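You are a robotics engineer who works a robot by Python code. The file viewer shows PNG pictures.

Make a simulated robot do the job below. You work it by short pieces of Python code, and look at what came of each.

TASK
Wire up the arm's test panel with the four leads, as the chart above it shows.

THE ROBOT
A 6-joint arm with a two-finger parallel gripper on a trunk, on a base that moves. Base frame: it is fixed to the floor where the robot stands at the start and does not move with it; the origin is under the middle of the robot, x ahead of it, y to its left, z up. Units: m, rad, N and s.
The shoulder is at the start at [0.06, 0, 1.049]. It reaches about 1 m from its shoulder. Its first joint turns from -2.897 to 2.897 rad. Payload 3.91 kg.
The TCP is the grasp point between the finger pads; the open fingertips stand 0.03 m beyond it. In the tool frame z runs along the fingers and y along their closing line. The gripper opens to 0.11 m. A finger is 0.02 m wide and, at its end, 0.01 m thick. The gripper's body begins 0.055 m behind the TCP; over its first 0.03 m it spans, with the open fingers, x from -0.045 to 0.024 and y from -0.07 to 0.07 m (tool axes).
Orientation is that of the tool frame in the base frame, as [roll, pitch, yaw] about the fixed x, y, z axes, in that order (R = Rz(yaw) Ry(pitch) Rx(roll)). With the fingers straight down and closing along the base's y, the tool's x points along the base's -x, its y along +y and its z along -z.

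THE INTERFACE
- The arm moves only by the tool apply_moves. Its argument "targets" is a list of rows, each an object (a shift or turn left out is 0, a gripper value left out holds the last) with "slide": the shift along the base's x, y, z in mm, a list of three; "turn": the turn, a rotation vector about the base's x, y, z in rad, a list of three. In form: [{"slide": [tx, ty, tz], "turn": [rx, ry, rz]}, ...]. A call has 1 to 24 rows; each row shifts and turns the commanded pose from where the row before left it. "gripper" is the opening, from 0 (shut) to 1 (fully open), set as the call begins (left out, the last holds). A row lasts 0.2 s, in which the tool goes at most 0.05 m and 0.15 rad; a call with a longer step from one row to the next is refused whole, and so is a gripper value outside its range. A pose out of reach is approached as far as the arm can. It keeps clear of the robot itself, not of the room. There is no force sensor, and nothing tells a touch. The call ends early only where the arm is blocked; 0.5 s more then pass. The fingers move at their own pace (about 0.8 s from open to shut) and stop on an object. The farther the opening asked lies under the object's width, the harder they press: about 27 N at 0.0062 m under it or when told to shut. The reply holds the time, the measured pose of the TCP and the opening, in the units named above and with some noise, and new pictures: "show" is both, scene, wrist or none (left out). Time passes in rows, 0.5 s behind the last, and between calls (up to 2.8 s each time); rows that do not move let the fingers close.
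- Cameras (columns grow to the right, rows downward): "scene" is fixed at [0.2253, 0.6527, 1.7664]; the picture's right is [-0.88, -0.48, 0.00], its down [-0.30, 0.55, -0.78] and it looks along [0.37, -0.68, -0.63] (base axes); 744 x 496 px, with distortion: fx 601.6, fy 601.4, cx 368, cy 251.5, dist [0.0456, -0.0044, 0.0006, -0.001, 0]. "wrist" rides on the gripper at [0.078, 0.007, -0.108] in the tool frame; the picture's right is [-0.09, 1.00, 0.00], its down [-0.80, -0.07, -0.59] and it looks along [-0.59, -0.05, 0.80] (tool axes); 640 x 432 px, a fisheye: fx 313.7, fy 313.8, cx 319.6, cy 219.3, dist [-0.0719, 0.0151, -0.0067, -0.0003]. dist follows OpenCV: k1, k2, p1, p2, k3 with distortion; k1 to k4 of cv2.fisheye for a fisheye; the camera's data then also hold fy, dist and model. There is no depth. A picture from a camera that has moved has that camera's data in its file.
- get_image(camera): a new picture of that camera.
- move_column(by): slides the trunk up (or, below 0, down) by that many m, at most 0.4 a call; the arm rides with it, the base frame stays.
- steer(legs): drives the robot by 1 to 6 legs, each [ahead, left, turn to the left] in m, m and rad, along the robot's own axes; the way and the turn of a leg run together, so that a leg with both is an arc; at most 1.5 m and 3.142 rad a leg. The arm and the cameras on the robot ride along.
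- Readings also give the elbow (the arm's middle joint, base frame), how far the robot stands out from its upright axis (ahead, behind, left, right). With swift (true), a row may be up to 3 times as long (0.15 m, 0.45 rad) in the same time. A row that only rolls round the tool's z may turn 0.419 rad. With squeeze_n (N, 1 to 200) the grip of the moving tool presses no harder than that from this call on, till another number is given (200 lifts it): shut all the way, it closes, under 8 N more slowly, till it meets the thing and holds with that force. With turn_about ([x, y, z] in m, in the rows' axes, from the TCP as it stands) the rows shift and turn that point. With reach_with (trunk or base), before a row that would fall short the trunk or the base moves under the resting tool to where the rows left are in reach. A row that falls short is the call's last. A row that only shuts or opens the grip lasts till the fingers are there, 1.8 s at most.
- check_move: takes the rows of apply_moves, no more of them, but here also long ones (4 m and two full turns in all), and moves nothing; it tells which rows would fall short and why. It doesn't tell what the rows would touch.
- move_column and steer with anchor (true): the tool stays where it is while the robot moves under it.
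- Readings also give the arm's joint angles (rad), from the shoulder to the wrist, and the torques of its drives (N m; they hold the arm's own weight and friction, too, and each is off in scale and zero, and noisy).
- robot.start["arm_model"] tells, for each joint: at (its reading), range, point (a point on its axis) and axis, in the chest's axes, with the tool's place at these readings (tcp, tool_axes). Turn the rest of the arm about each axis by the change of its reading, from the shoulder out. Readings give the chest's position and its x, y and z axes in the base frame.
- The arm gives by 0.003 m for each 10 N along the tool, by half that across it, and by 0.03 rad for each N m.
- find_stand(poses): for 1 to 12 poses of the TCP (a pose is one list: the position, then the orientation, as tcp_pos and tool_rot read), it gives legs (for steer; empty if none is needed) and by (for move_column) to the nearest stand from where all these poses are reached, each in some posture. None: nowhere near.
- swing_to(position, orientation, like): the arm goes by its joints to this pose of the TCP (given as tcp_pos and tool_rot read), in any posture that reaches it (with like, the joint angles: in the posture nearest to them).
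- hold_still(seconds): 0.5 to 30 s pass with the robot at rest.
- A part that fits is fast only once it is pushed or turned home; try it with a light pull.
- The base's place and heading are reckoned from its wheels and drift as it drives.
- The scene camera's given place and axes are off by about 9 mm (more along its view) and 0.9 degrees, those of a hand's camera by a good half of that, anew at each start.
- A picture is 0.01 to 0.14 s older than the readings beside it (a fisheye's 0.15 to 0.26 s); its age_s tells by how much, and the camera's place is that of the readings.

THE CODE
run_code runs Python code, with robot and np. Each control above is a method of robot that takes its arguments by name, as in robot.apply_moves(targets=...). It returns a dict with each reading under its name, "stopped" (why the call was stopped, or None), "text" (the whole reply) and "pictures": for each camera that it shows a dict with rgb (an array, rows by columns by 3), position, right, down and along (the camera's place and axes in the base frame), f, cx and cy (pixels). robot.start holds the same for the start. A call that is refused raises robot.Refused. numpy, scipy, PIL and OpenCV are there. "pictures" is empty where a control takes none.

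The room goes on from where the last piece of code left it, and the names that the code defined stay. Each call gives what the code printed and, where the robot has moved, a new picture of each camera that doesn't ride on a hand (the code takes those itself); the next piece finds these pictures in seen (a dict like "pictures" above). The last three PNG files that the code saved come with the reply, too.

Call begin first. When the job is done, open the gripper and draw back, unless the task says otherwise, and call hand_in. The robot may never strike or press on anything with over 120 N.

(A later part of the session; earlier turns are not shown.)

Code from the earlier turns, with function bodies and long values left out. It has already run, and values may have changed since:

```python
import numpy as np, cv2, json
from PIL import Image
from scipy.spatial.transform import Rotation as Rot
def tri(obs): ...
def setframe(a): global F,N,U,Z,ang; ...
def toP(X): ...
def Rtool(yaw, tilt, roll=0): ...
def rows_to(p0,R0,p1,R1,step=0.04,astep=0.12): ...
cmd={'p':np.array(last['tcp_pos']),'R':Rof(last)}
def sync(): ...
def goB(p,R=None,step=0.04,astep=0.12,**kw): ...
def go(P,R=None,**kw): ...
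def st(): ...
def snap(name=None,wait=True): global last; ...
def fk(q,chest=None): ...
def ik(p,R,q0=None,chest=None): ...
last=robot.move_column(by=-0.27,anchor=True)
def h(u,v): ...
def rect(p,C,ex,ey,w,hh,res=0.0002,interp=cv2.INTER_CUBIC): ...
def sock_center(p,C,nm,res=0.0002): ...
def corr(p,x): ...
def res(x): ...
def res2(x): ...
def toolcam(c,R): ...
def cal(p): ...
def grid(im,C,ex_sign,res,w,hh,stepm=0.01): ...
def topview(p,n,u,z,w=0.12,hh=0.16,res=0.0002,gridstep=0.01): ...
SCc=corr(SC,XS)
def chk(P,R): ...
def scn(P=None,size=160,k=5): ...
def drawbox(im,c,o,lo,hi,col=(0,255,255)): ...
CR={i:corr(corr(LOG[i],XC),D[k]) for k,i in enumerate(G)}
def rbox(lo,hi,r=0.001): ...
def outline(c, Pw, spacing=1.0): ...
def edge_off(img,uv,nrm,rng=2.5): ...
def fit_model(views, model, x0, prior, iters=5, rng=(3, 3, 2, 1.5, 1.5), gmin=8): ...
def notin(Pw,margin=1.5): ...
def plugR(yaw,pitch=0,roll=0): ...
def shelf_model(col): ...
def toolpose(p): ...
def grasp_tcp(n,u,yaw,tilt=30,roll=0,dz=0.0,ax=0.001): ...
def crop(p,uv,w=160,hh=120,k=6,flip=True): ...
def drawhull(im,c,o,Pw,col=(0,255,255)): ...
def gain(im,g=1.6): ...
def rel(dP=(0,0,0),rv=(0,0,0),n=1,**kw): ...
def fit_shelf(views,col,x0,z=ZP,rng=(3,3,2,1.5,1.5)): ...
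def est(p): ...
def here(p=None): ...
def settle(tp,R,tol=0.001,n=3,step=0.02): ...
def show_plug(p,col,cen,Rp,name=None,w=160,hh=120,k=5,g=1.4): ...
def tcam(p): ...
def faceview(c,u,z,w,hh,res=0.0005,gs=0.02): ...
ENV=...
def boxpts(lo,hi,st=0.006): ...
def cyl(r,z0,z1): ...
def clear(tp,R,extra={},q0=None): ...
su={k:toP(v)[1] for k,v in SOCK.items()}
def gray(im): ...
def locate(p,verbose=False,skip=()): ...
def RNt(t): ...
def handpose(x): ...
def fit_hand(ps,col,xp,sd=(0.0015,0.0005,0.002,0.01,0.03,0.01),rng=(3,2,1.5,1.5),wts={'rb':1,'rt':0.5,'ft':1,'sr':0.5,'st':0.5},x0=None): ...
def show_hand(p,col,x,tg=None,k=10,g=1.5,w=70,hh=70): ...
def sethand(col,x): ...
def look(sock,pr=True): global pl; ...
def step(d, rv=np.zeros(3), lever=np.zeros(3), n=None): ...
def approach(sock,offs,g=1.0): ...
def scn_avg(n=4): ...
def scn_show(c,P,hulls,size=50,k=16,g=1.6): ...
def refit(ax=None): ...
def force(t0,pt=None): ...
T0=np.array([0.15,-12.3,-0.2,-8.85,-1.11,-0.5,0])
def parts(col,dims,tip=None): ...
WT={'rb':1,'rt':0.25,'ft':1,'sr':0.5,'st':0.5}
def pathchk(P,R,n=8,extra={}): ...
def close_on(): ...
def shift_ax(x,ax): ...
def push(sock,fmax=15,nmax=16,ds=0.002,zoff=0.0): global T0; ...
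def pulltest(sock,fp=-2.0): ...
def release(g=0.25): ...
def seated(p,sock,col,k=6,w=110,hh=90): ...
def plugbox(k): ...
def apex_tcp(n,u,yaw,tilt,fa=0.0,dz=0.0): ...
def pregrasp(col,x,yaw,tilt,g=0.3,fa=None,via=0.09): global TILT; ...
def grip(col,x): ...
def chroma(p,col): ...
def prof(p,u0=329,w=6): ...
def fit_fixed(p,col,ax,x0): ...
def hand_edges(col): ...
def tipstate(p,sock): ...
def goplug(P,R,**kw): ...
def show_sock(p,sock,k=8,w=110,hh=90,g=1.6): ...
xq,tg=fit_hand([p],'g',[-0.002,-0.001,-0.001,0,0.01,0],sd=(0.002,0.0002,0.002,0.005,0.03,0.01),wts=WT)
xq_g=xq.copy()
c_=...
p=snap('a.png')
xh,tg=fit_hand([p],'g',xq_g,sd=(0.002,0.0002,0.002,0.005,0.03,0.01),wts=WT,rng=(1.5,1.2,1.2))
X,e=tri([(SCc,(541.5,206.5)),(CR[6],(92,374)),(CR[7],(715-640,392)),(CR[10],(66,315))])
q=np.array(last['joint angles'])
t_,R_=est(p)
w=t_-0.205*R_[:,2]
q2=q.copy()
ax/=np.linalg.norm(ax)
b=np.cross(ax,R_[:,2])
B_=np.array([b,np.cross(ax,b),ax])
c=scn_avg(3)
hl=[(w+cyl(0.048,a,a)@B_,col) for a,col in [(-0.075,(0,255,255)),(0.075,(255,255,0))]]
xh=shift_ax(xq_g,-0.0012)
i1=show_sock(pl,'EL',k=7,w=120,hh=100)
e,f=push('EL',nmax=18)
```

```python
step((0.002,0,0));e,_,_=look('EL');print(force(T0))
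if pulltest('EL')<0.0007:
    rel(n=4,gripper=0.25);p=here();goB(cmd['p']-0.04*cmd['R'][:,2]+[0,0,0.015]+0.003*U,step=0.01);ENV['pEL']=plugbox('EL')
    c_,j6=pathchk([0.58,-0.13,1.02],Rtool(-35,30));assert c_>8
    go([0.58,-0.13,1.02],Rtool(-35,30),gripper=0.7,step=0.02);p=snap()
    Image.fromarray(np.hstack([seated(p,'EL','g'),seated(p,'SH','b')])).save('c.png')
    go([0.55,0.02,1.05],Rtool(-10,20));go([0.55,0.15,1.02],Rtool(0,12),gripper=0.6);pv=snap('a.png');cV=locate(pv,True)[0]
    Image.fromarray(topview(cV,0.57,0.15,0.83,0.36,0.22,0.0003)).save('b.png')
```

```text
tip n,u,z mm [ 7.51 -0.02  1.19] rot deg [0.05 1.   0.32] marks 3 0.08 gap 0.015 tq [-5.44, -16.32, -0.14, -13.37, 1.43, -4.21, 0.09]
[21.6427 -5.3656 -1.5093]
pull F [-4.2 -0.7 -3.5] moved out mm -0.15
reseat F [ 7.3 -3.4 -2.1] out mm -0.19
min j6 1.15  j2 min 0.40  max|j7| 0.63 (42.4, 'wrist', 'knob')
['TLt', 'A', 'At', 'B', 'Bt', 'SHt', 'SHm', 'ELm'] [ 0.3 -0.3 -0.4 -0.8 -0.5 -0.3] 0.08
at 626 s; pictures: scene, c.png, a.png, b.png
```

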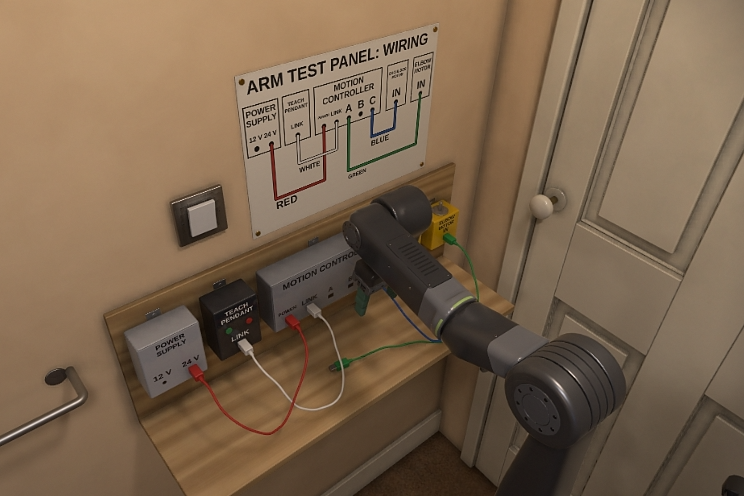

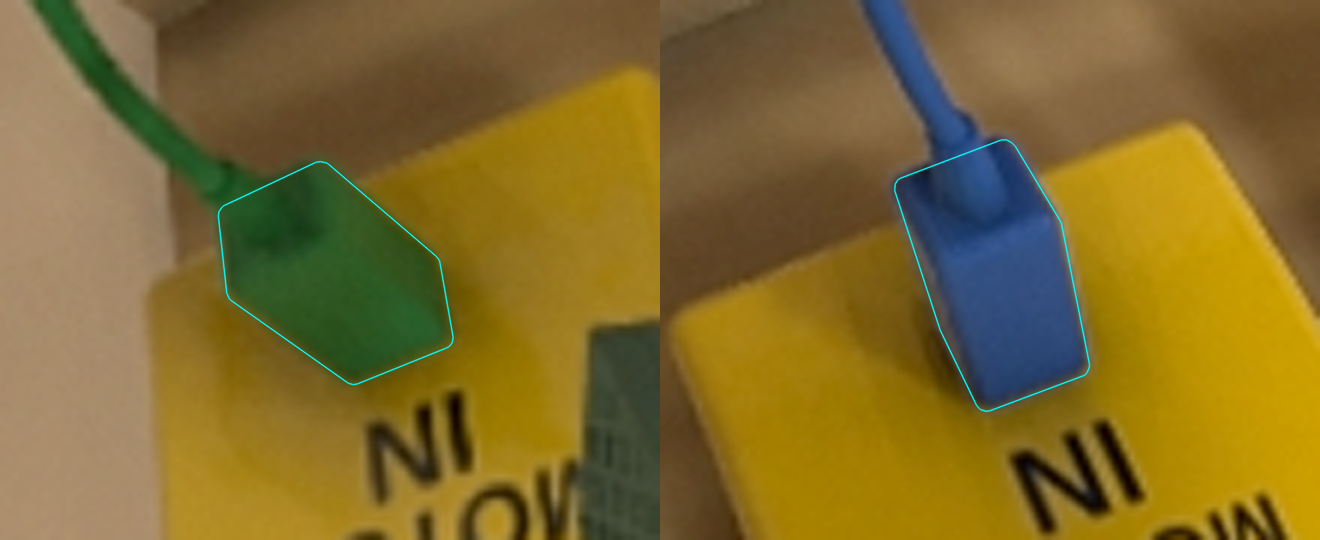

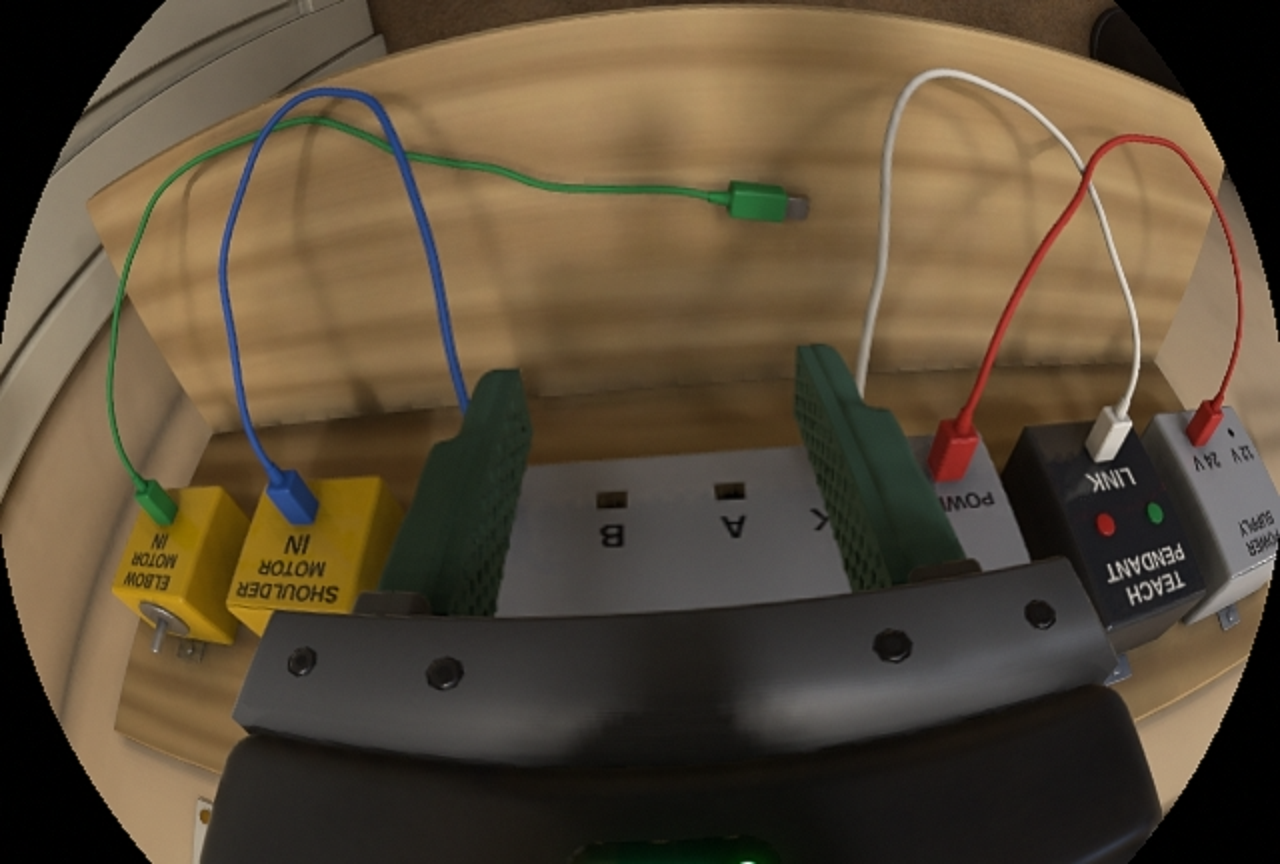

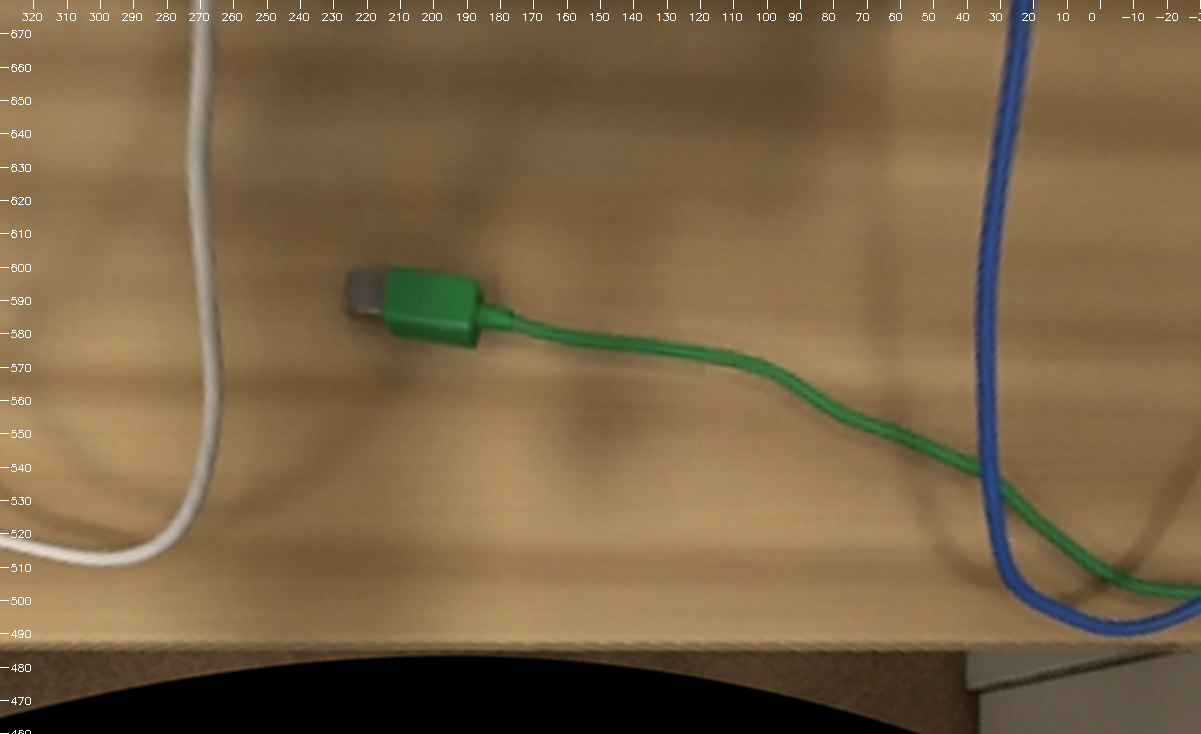

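```python
xg,e=fit_shelf([cV],'g',np.array([0.5885,0.200,np.radians(81)]));print(xg,np.degrees(xg[2]),e)
here();go([0.53,0.14,1.01],Rtool(40,35))
tp,R=pregrasp('g',xg,52,38,g=0.33,fa=-0.0055)
```

```text
[0.5886 0.2002 1.397 ] 80.041231259845 0.12457024728198587
clear (41.2, 'rail', 'pC')
min j6 1.33  j2 min 0.12  max|j7| 1.35 (60.0, 'rail', 'pC')
settle err [ 0.5  0.5 -1.1] 2
t 634.0 tcpP [0.5737 0.182  0.8633] err mm [-0.2  0.8  0.8] rot err [ 0.    -0.    -0.001] gap 0.0365 q [0.628, 0.318, 0.0, 1.515, 0.682, 1.112, -1.398]
at 634 s; pictures: scene, b.png, a.png
```

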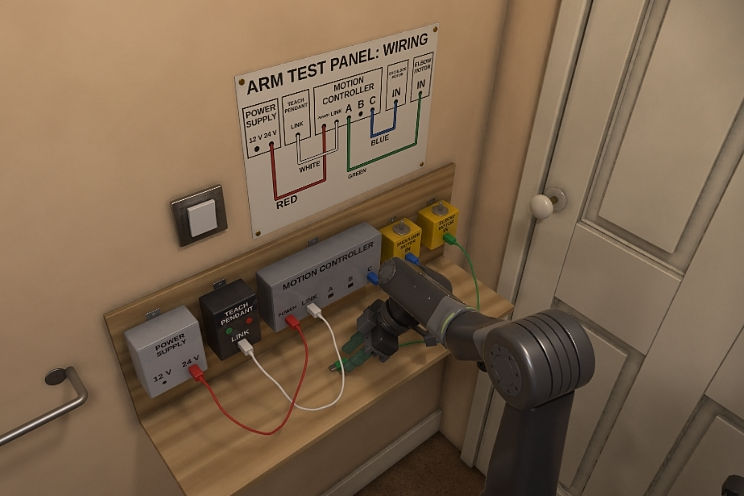

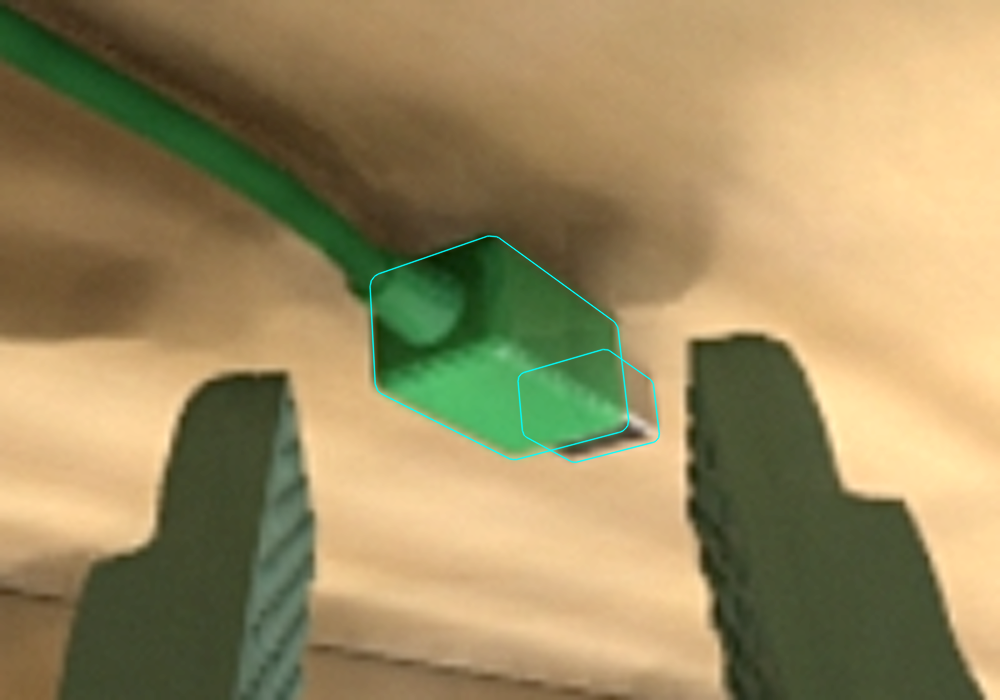

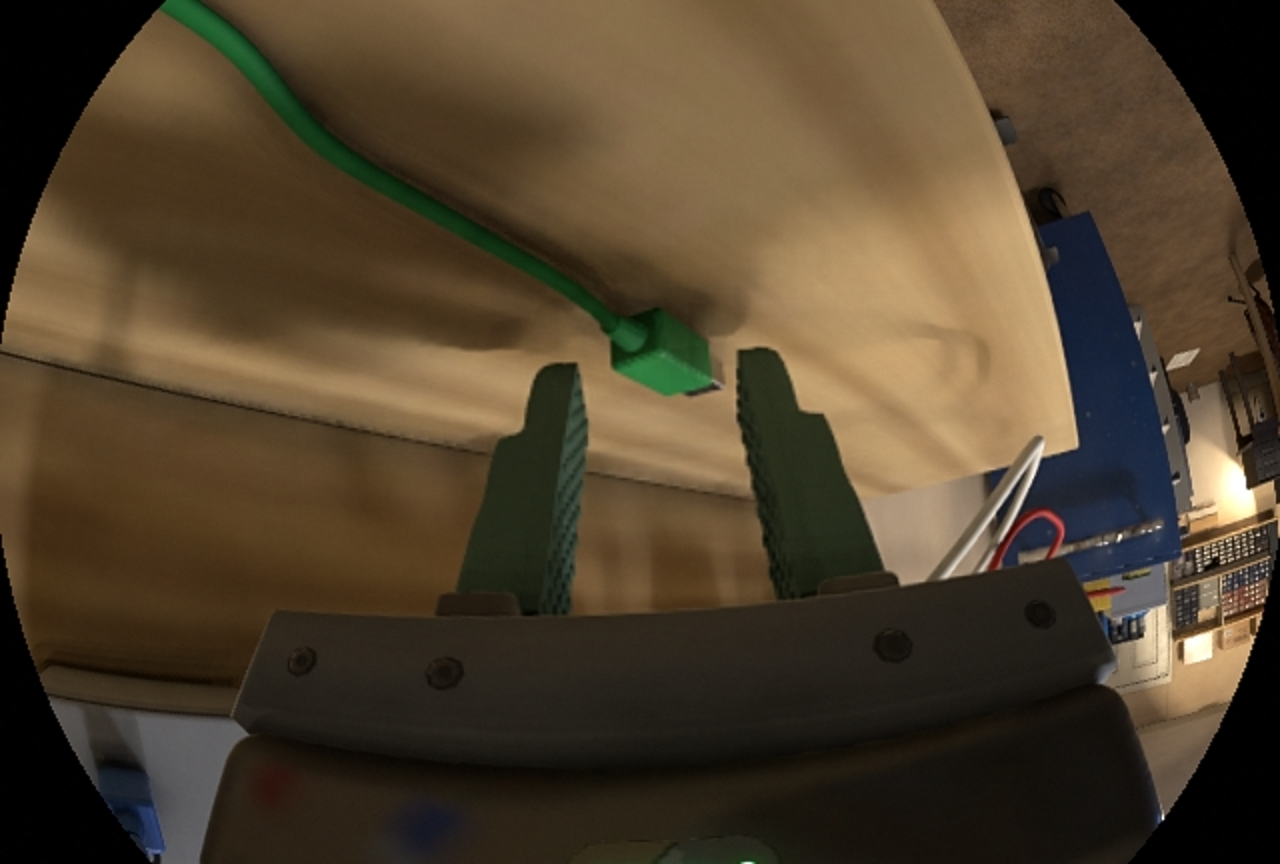

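```python
ex,pg=grip('g',xg)
rel([-0.01,-0.018,0.04],n=6);p=here()
xq,tg=fit_hand([p],'g',[0.0,-0.001,-0.001,0,0.01,0],sd=(0.002,0.0002,0.002,0.005,0.03,0.01),wts=WT)
i1=show_hand(p,'g',xq,tg)
for P,y in [([0.57,0.16,0.95],25),([0.585,su['A'],0.975],0)]:
    c_,j6=pathchk(P,Rtool(y,38));assert c_>10 and j6>0.3
    go(P,Rtool(y,38),step=0.01,astep=0.06)
p=snap('a.png')
xq2,tg=fit_hand([p],'g',xq,sd=(0.002,0.0002,0.002,0.005,0.03,0.01),wts=WT,rng=(1.5,1.2,1.2))
Image.fromarray(np.hstack([i1,show_hand(p,'g',xq2,tg)])).save('c.png')
```

```text
settle err [ 0.2 -0.7 -0.5] 1
expected in hand [-2.   0.6  0.3]
gap 0.0156 0.0145
hand mm [ 5.99 -0.93 -0.47] deg(yaw,pitch,roll) [-0.  -2.6  0. ] {'rb': 0.03, 'rt': -0.93, 'ft': 0.11, 'sr': -0.15, 'st': -0.07}
min j6 0.98  j2 min 0.13  max|j7| 1.30 (38.8, 'rail', 'pC')
min j6 0.83  j2 min 0.09  max|j7| 0.67 (71.8, 'rail', 'pC')
hand mm [ 1.5  -0.96  1.98] deg(yaw,pitch,roll) [ 0.  -1.1 -0.1] {'rb': -0.12, 'rt': 0.83, 'ft': -0.04, 'sr': 0.32, 'st': -0.14}
at 648 s; pictures: scene, a.png, c.png
```

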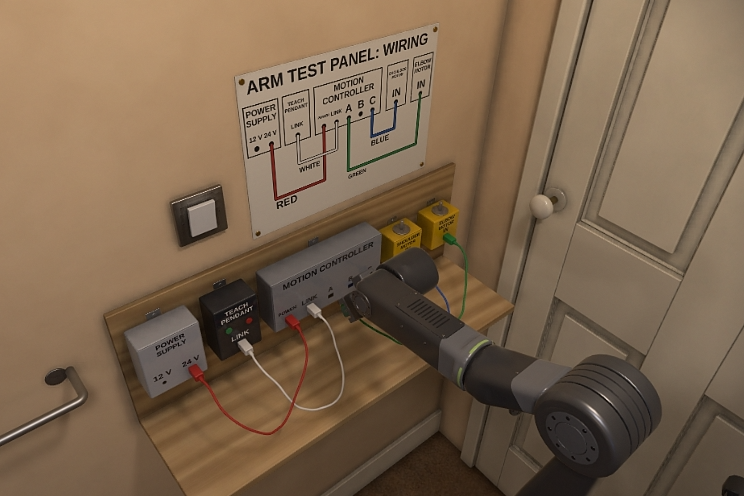

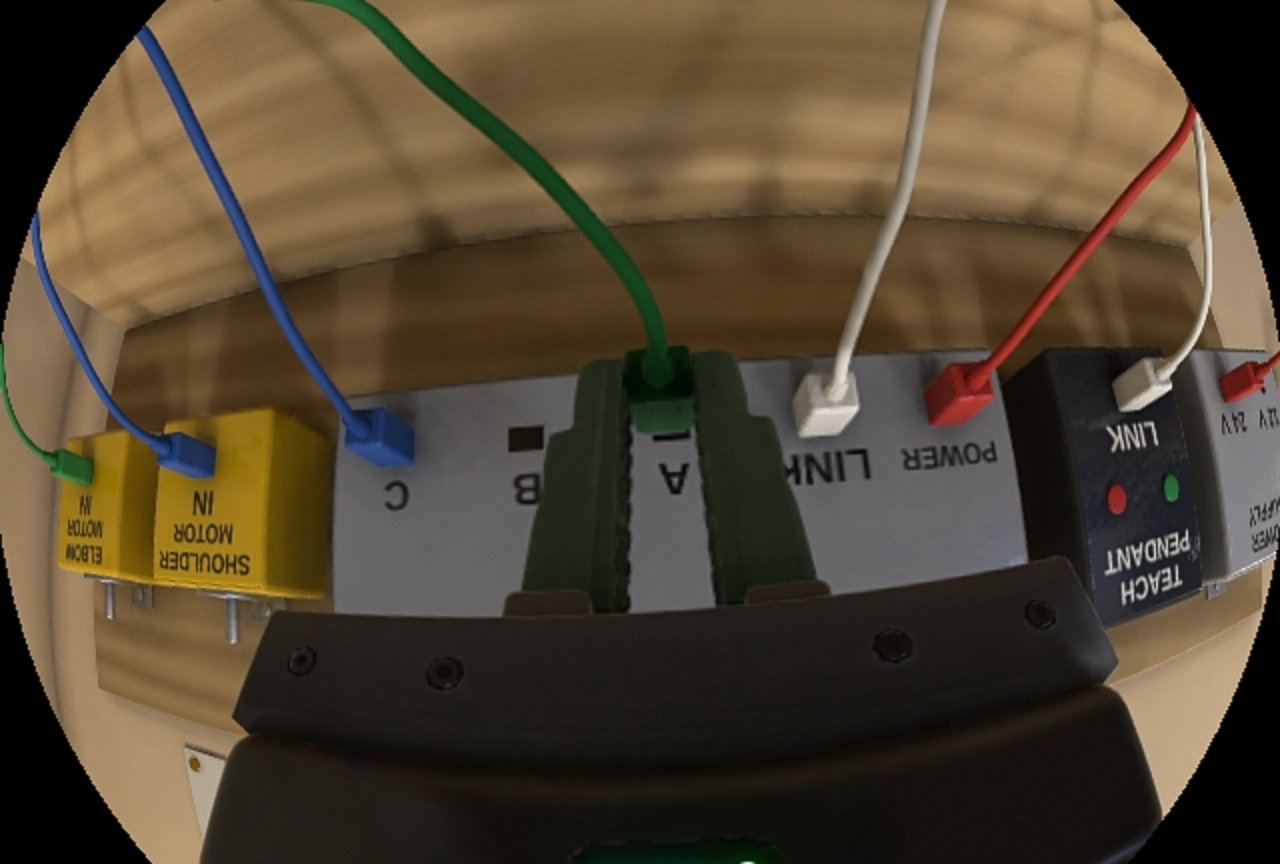

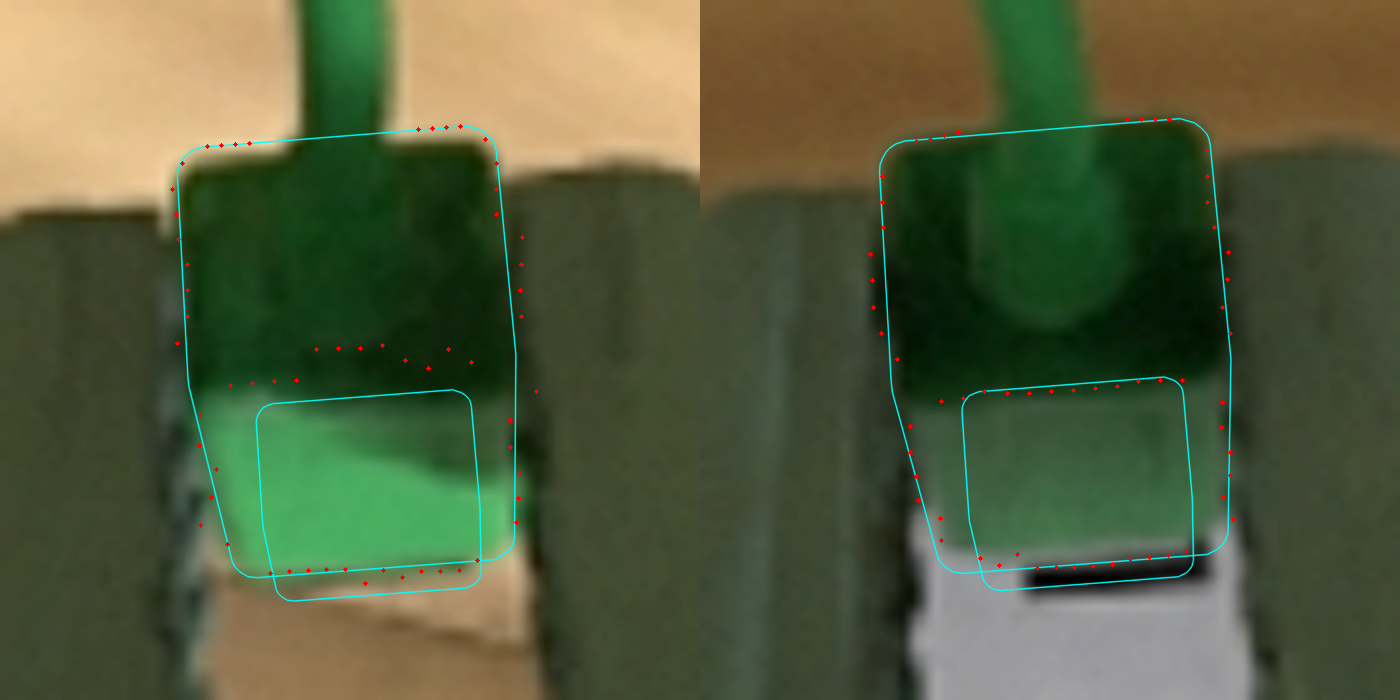

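```python
x0=shift_ax(xq2,0.0035);x0[4]=np.radians(0.6);x0[2]-=0.0004
xh,tg=fit_fixed(p,'g',0.0035,x0);i0=show_hand(p,'g',xh,tg,k=7,w=80,hh=100)
xl,tg=fit_hand([p],'g',xh,sd=(0.00002,0.0002,0.003,0.003,0.03,0.005),wts={'rb':1,'rt':0.25,'ft':1,'sr':0.2,'st':0.2},rng=(1,1))
xh=0.5*(xh+xl);xh[1]=-0.00097;sethand('g',xh)
approach('A',[-0.024,-0.018,-0.013,-0.009,-0.006]);locate(pl,True)
i1=show_sock(pl,'A',k=7,w=100,hh=100)
e,f=push('A',nmax=18,fmax=16)
Image.fromarray(np.hstack([i0,i1,show_sock(pl,'A',k=7,w=100,hh=100)])).save('b.png')
```

```text
hand mm [ 3.5  -0.93  0.93] deg(yaw,pitch,roll) [ 0.1  2.1 -0.1] {'rb': 0.1, 'rt': -0.2, 'ft': -0.0, 'sr': -0.03, 'st': -0.27}
hand mm [ 3.5  -0.95  1.22] deg(yaw,pitch,roll) [ 0.1 -1.4 -0.1] {'rb': -0.16, 'rt': 1.27, 'ft': 0.02, 'sr': 0.12, 'st': -0.05}
tip n,u,z mm [-29.15  -1.42   6.98] rot deg [-0.27 -0.08  0.12] marks 7 0.11 gap 0.0145 tq [0.13, -9.9, -0.11, -9.36, -0.95, -0.7, -0.01]
tip n,u,z mm [-24.02  -0.4   -0.79] rot deg [0.06 0.37 0.12] marks 8 0.11 gap 0.0145 tq [0.15, -10.54, -0.34, -9.23, -0.95, -0.68, -0.01]
tip n,u,z mm [-18.03  -0.72  -0.17] rot deg [-0.26  0.08 -0.37] marks 7 0.09 gap 0.0145 tq [-0.12, -11.05, -0.2, -9.18, -0.94, -0.69, 0.02]
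tip n,u,z mm [-13.68   0.48   0.17] rot deg [-0.26  0.16 -0.35] marks 8 0.1 gap 0.0145 tq [0.15, -10.89, -0.27, -9.23, -0.97, -0.67, 0.02]
tip n,u,z mm [-8.64 -0.39 -0.14] rot deg [-0.26  0.07 -0.36] marks 8 0.08 gap 0.0145 tq [0.2, -11.56, -0.06, -9.23, -0.96, -0.69, 0.0]
tip n,u,z mm [-5.92  0.21  0.29] rot deg [-0.26  0.03 -0.33] marks 8 0.08 gap 0.0145 tq [0.17, -11.6, -0.13, -9.26, -0.96, -0.74, 0.02]
['TLt', 'PWt', 'At', 'B', 'Bt', 'Ct', 'SHt', 'SHm'] [-1.5  1.  -0.8 -1.4 -2.  -0.6] 0.08
tip [-3.67  0.34  0.03] rot [-0.3  0.1 -0.3] F [-0.   0.1  0.2]
tip [-1.75  0.23 -0.47] rot [-0.3  0.1 -0.3] F [0.  0.  0.2]
tip [-0.34  0.32  0.4 ] rot [-0.2  0.  -0.3] F [ 0.9 -0.3  0.1]
tip [1.15 0.   0.36] rot [-0.2  0.2 -0.3] F [ 3.7 -0.2 -0.3]
tip [ 3.23 -0.07  0.36] rot [-0.3 -0.  -0.3] F [ 2.7 -0.1 -2.2]
tip [ 4.3  -0.09  0.4 ] rot [-0.3  0.2 -0.4] F [ 5.1  0.2 -0.4]
tip [ 5.47 -0.11  0.41] rot [-0.3  0.5 -0.4] F [ 8.8  0.1 -0.1]
tip [ 5.92 -0.11  0.41] rot [-0.3  0.7 -0.4] F [10.9  0.2  0.1]
tip [ 9.42 -0.15  0.46] rot [-0.2  0.5 -0.3] F [ 8.8 -0.3 -0. ]
tip [10.17 -0.16  0.48] rot [-0.1  0.5 -0.2] F [ 9.6 -0.6 -0. ]
tip [10.18 -0.15  0.45] rot [ 0.   0.6 -0.1] F [14.1 -1.6 -1.6]
tip [10.23 -0.15  0.44] rot [-0.   0.9 -0.2] F [19.  -0.6 -1.5]
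at 667 s; pictures: scene, b.png
```

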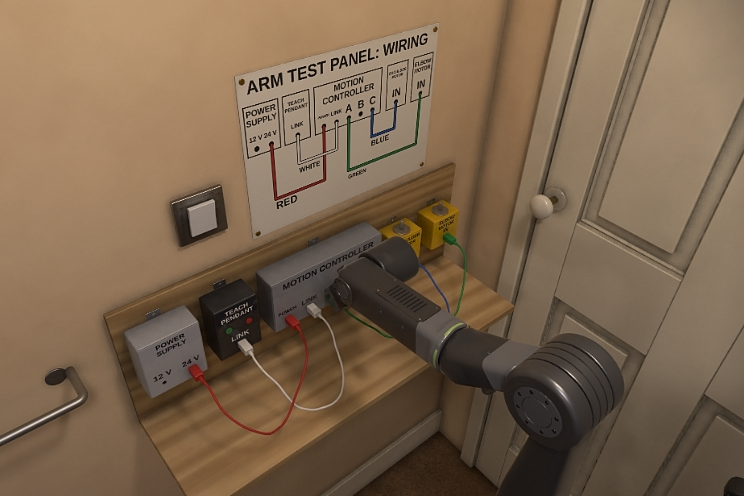

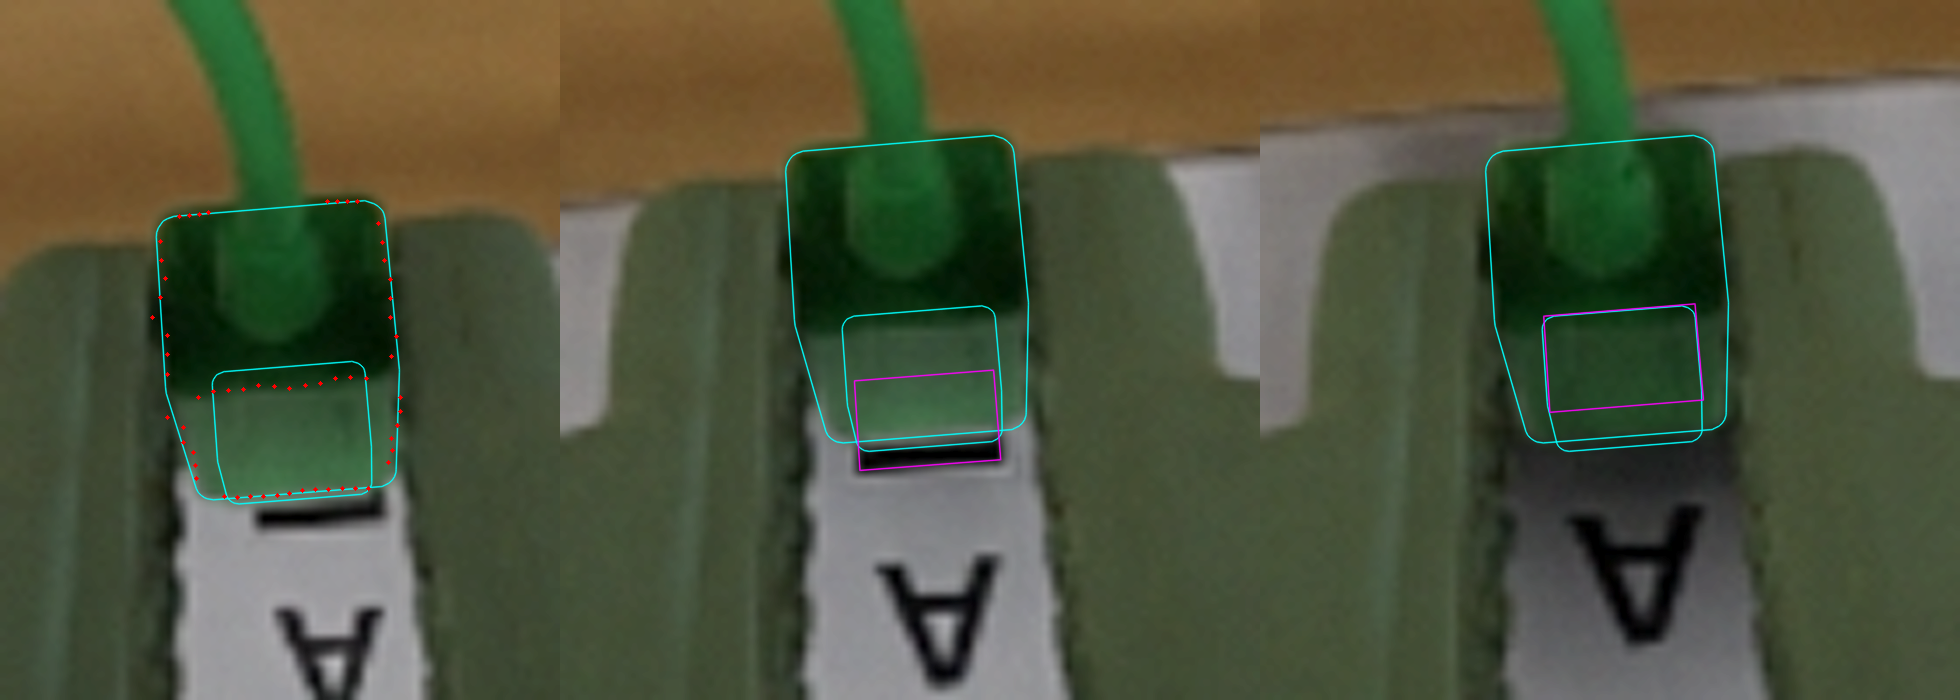

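```python
if pulltest('A')<0.0006:
    release();ENV['pA']=plugbox('A')
    tiles={}
    for P,y,t,ks in [([0.59,0.12,1.06],0,20,['A','C','CL']),([0.59,-0.09,1.06],-5,20,['SH','EL']),([0.59,0.25,1.06],0,20,['PW']),([0.59,0.42,1.06],0,20,['TL','24'])]:
        c_,j6=pathchk(P,Rtool(y,t));assert c_>10
        go(P,Rtool(y,t),gripper=1.0,step=0.025);p=here();c,nm,rms=locate(p);print(ks,nm,round(rms,2))
        for k in ks:
            col={'A':'g','EL':'g','C':'b','SH':'b','PW':'r','24':'r','TL':'w','CL':'w'}[k]
            tiles[k]=seated(p,k,col,k=6,w=80,hh=80)
    Image.fromarray(np.vstack([np.hstack([tiles[k] for k in ['24','TL','PW','CL']]),np.hstack([tiles[k] for k in ['A','C','SH','EL']])])).save('b.png')
```

```text
pull F [-2.9 -0.7 -2.4] moved out mm 0.17
reseat F [ 6.2 -1.5 -0.5] out mm 0.13
min j6 1.03  j2 min 0.12  max|j7| 0.10 (84.4, 'sensor', 'MC')
['A', 'C', 'CL'] 6 0.07
min j6 1.49  j2 min 0.26  max|j7| 0.41 (95.0, 'rail', 'knob')
['SH', 'EL'] 6 0.05
min j6 1.47  j2 min 0.22  max|j7| 0.36 (97.7, 'sensor', 'MC')
['PW'] 6 0.07
min j6 1.46  j2 min 0.22  max|j7| 0.57 (97.9, 'sensor', 'TP')
['TL', '24'] 3 0.05
at 690 s; pictures: scene, b.png
```

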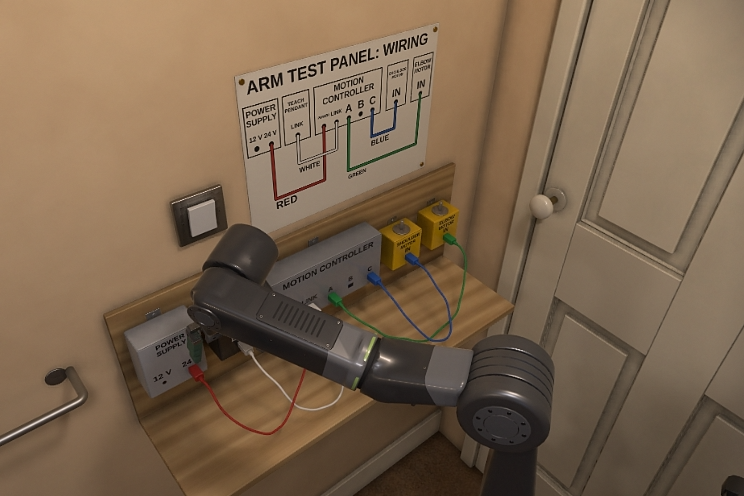

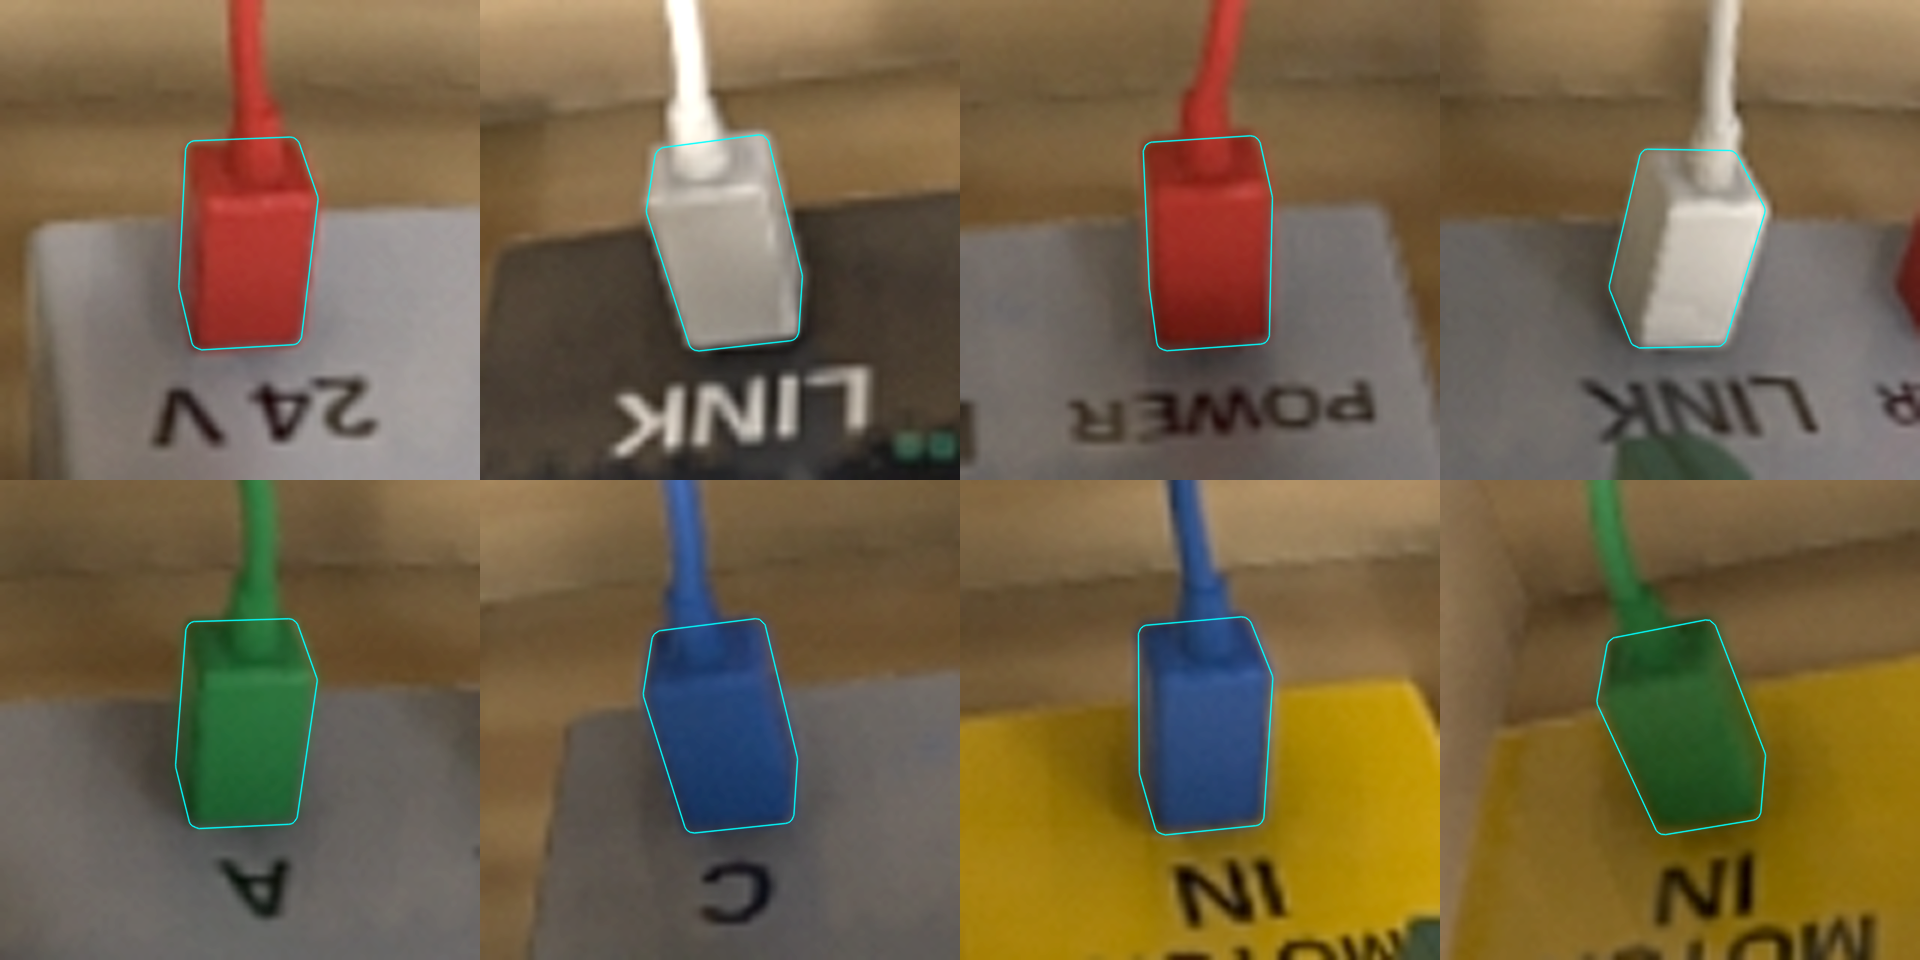

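```python
here()
for P,Rr in [([0.50,0.30,1.15],Rtool(0,15)),([0.42,-0.02,1.15],Rtool(-20,15))]:
    t1=chk(P,Rr);print(t1);c_,j6=pathchk(P,Rr)
    if t1.startswith('every') and c_>30: go(P,Rr,gripper=1.0,step=0.025)
last=robot.hold_still(seconds=5);st()
c=scn_avg(3);Image.fromarray(gain(cv2.resize(c['rgb'][15:470,95:525],None,fx=3,fy=3,interpolation=cv2.INTER_CUBIC),1.2)).save('final.png')
```

```text
every row is in reach
min j6 1.54  j2 min 0.12  max|j7| 0.55 (112.4, 'sensor', 'back')
every row is in reach
min j6 1.82  j2 min 0.03  max|j7| 0.32 (194.7, 'sensor', 'back')
t 701.3 tcpP [ 0.4209 -0.0201  1.1483] err mm [ 0.9 -0.1 -1.7] rot err [0.    0.008 0.003] gap 0.1098 q [0.918, 0.126, 0.0, 0.925, 0.045, 1.838, -0.171]
at 701 s; pictures: scene, final.png
```

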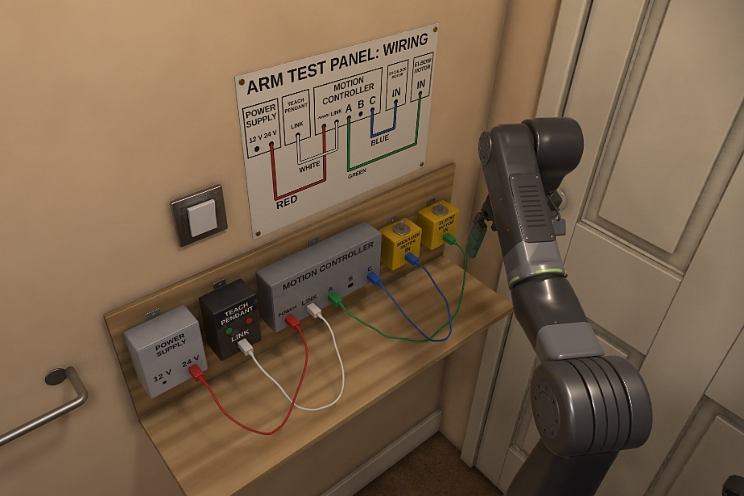

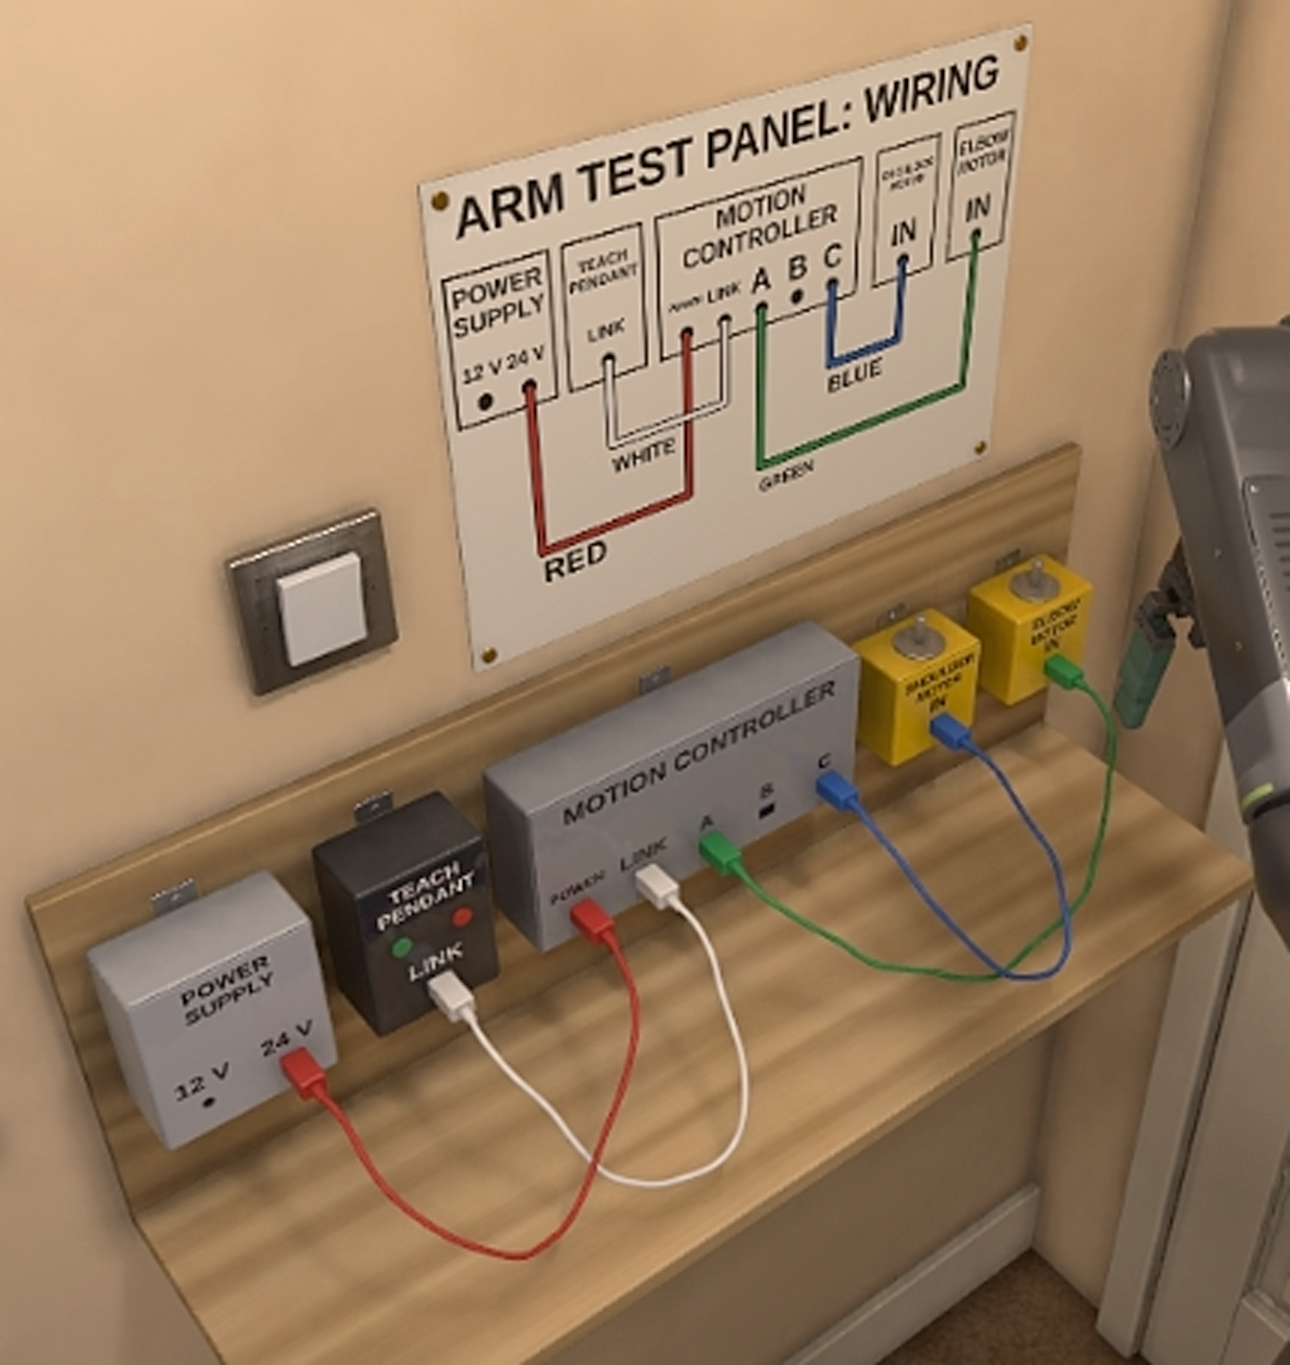

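Request:
hand_in()

```text
Handed in.
```

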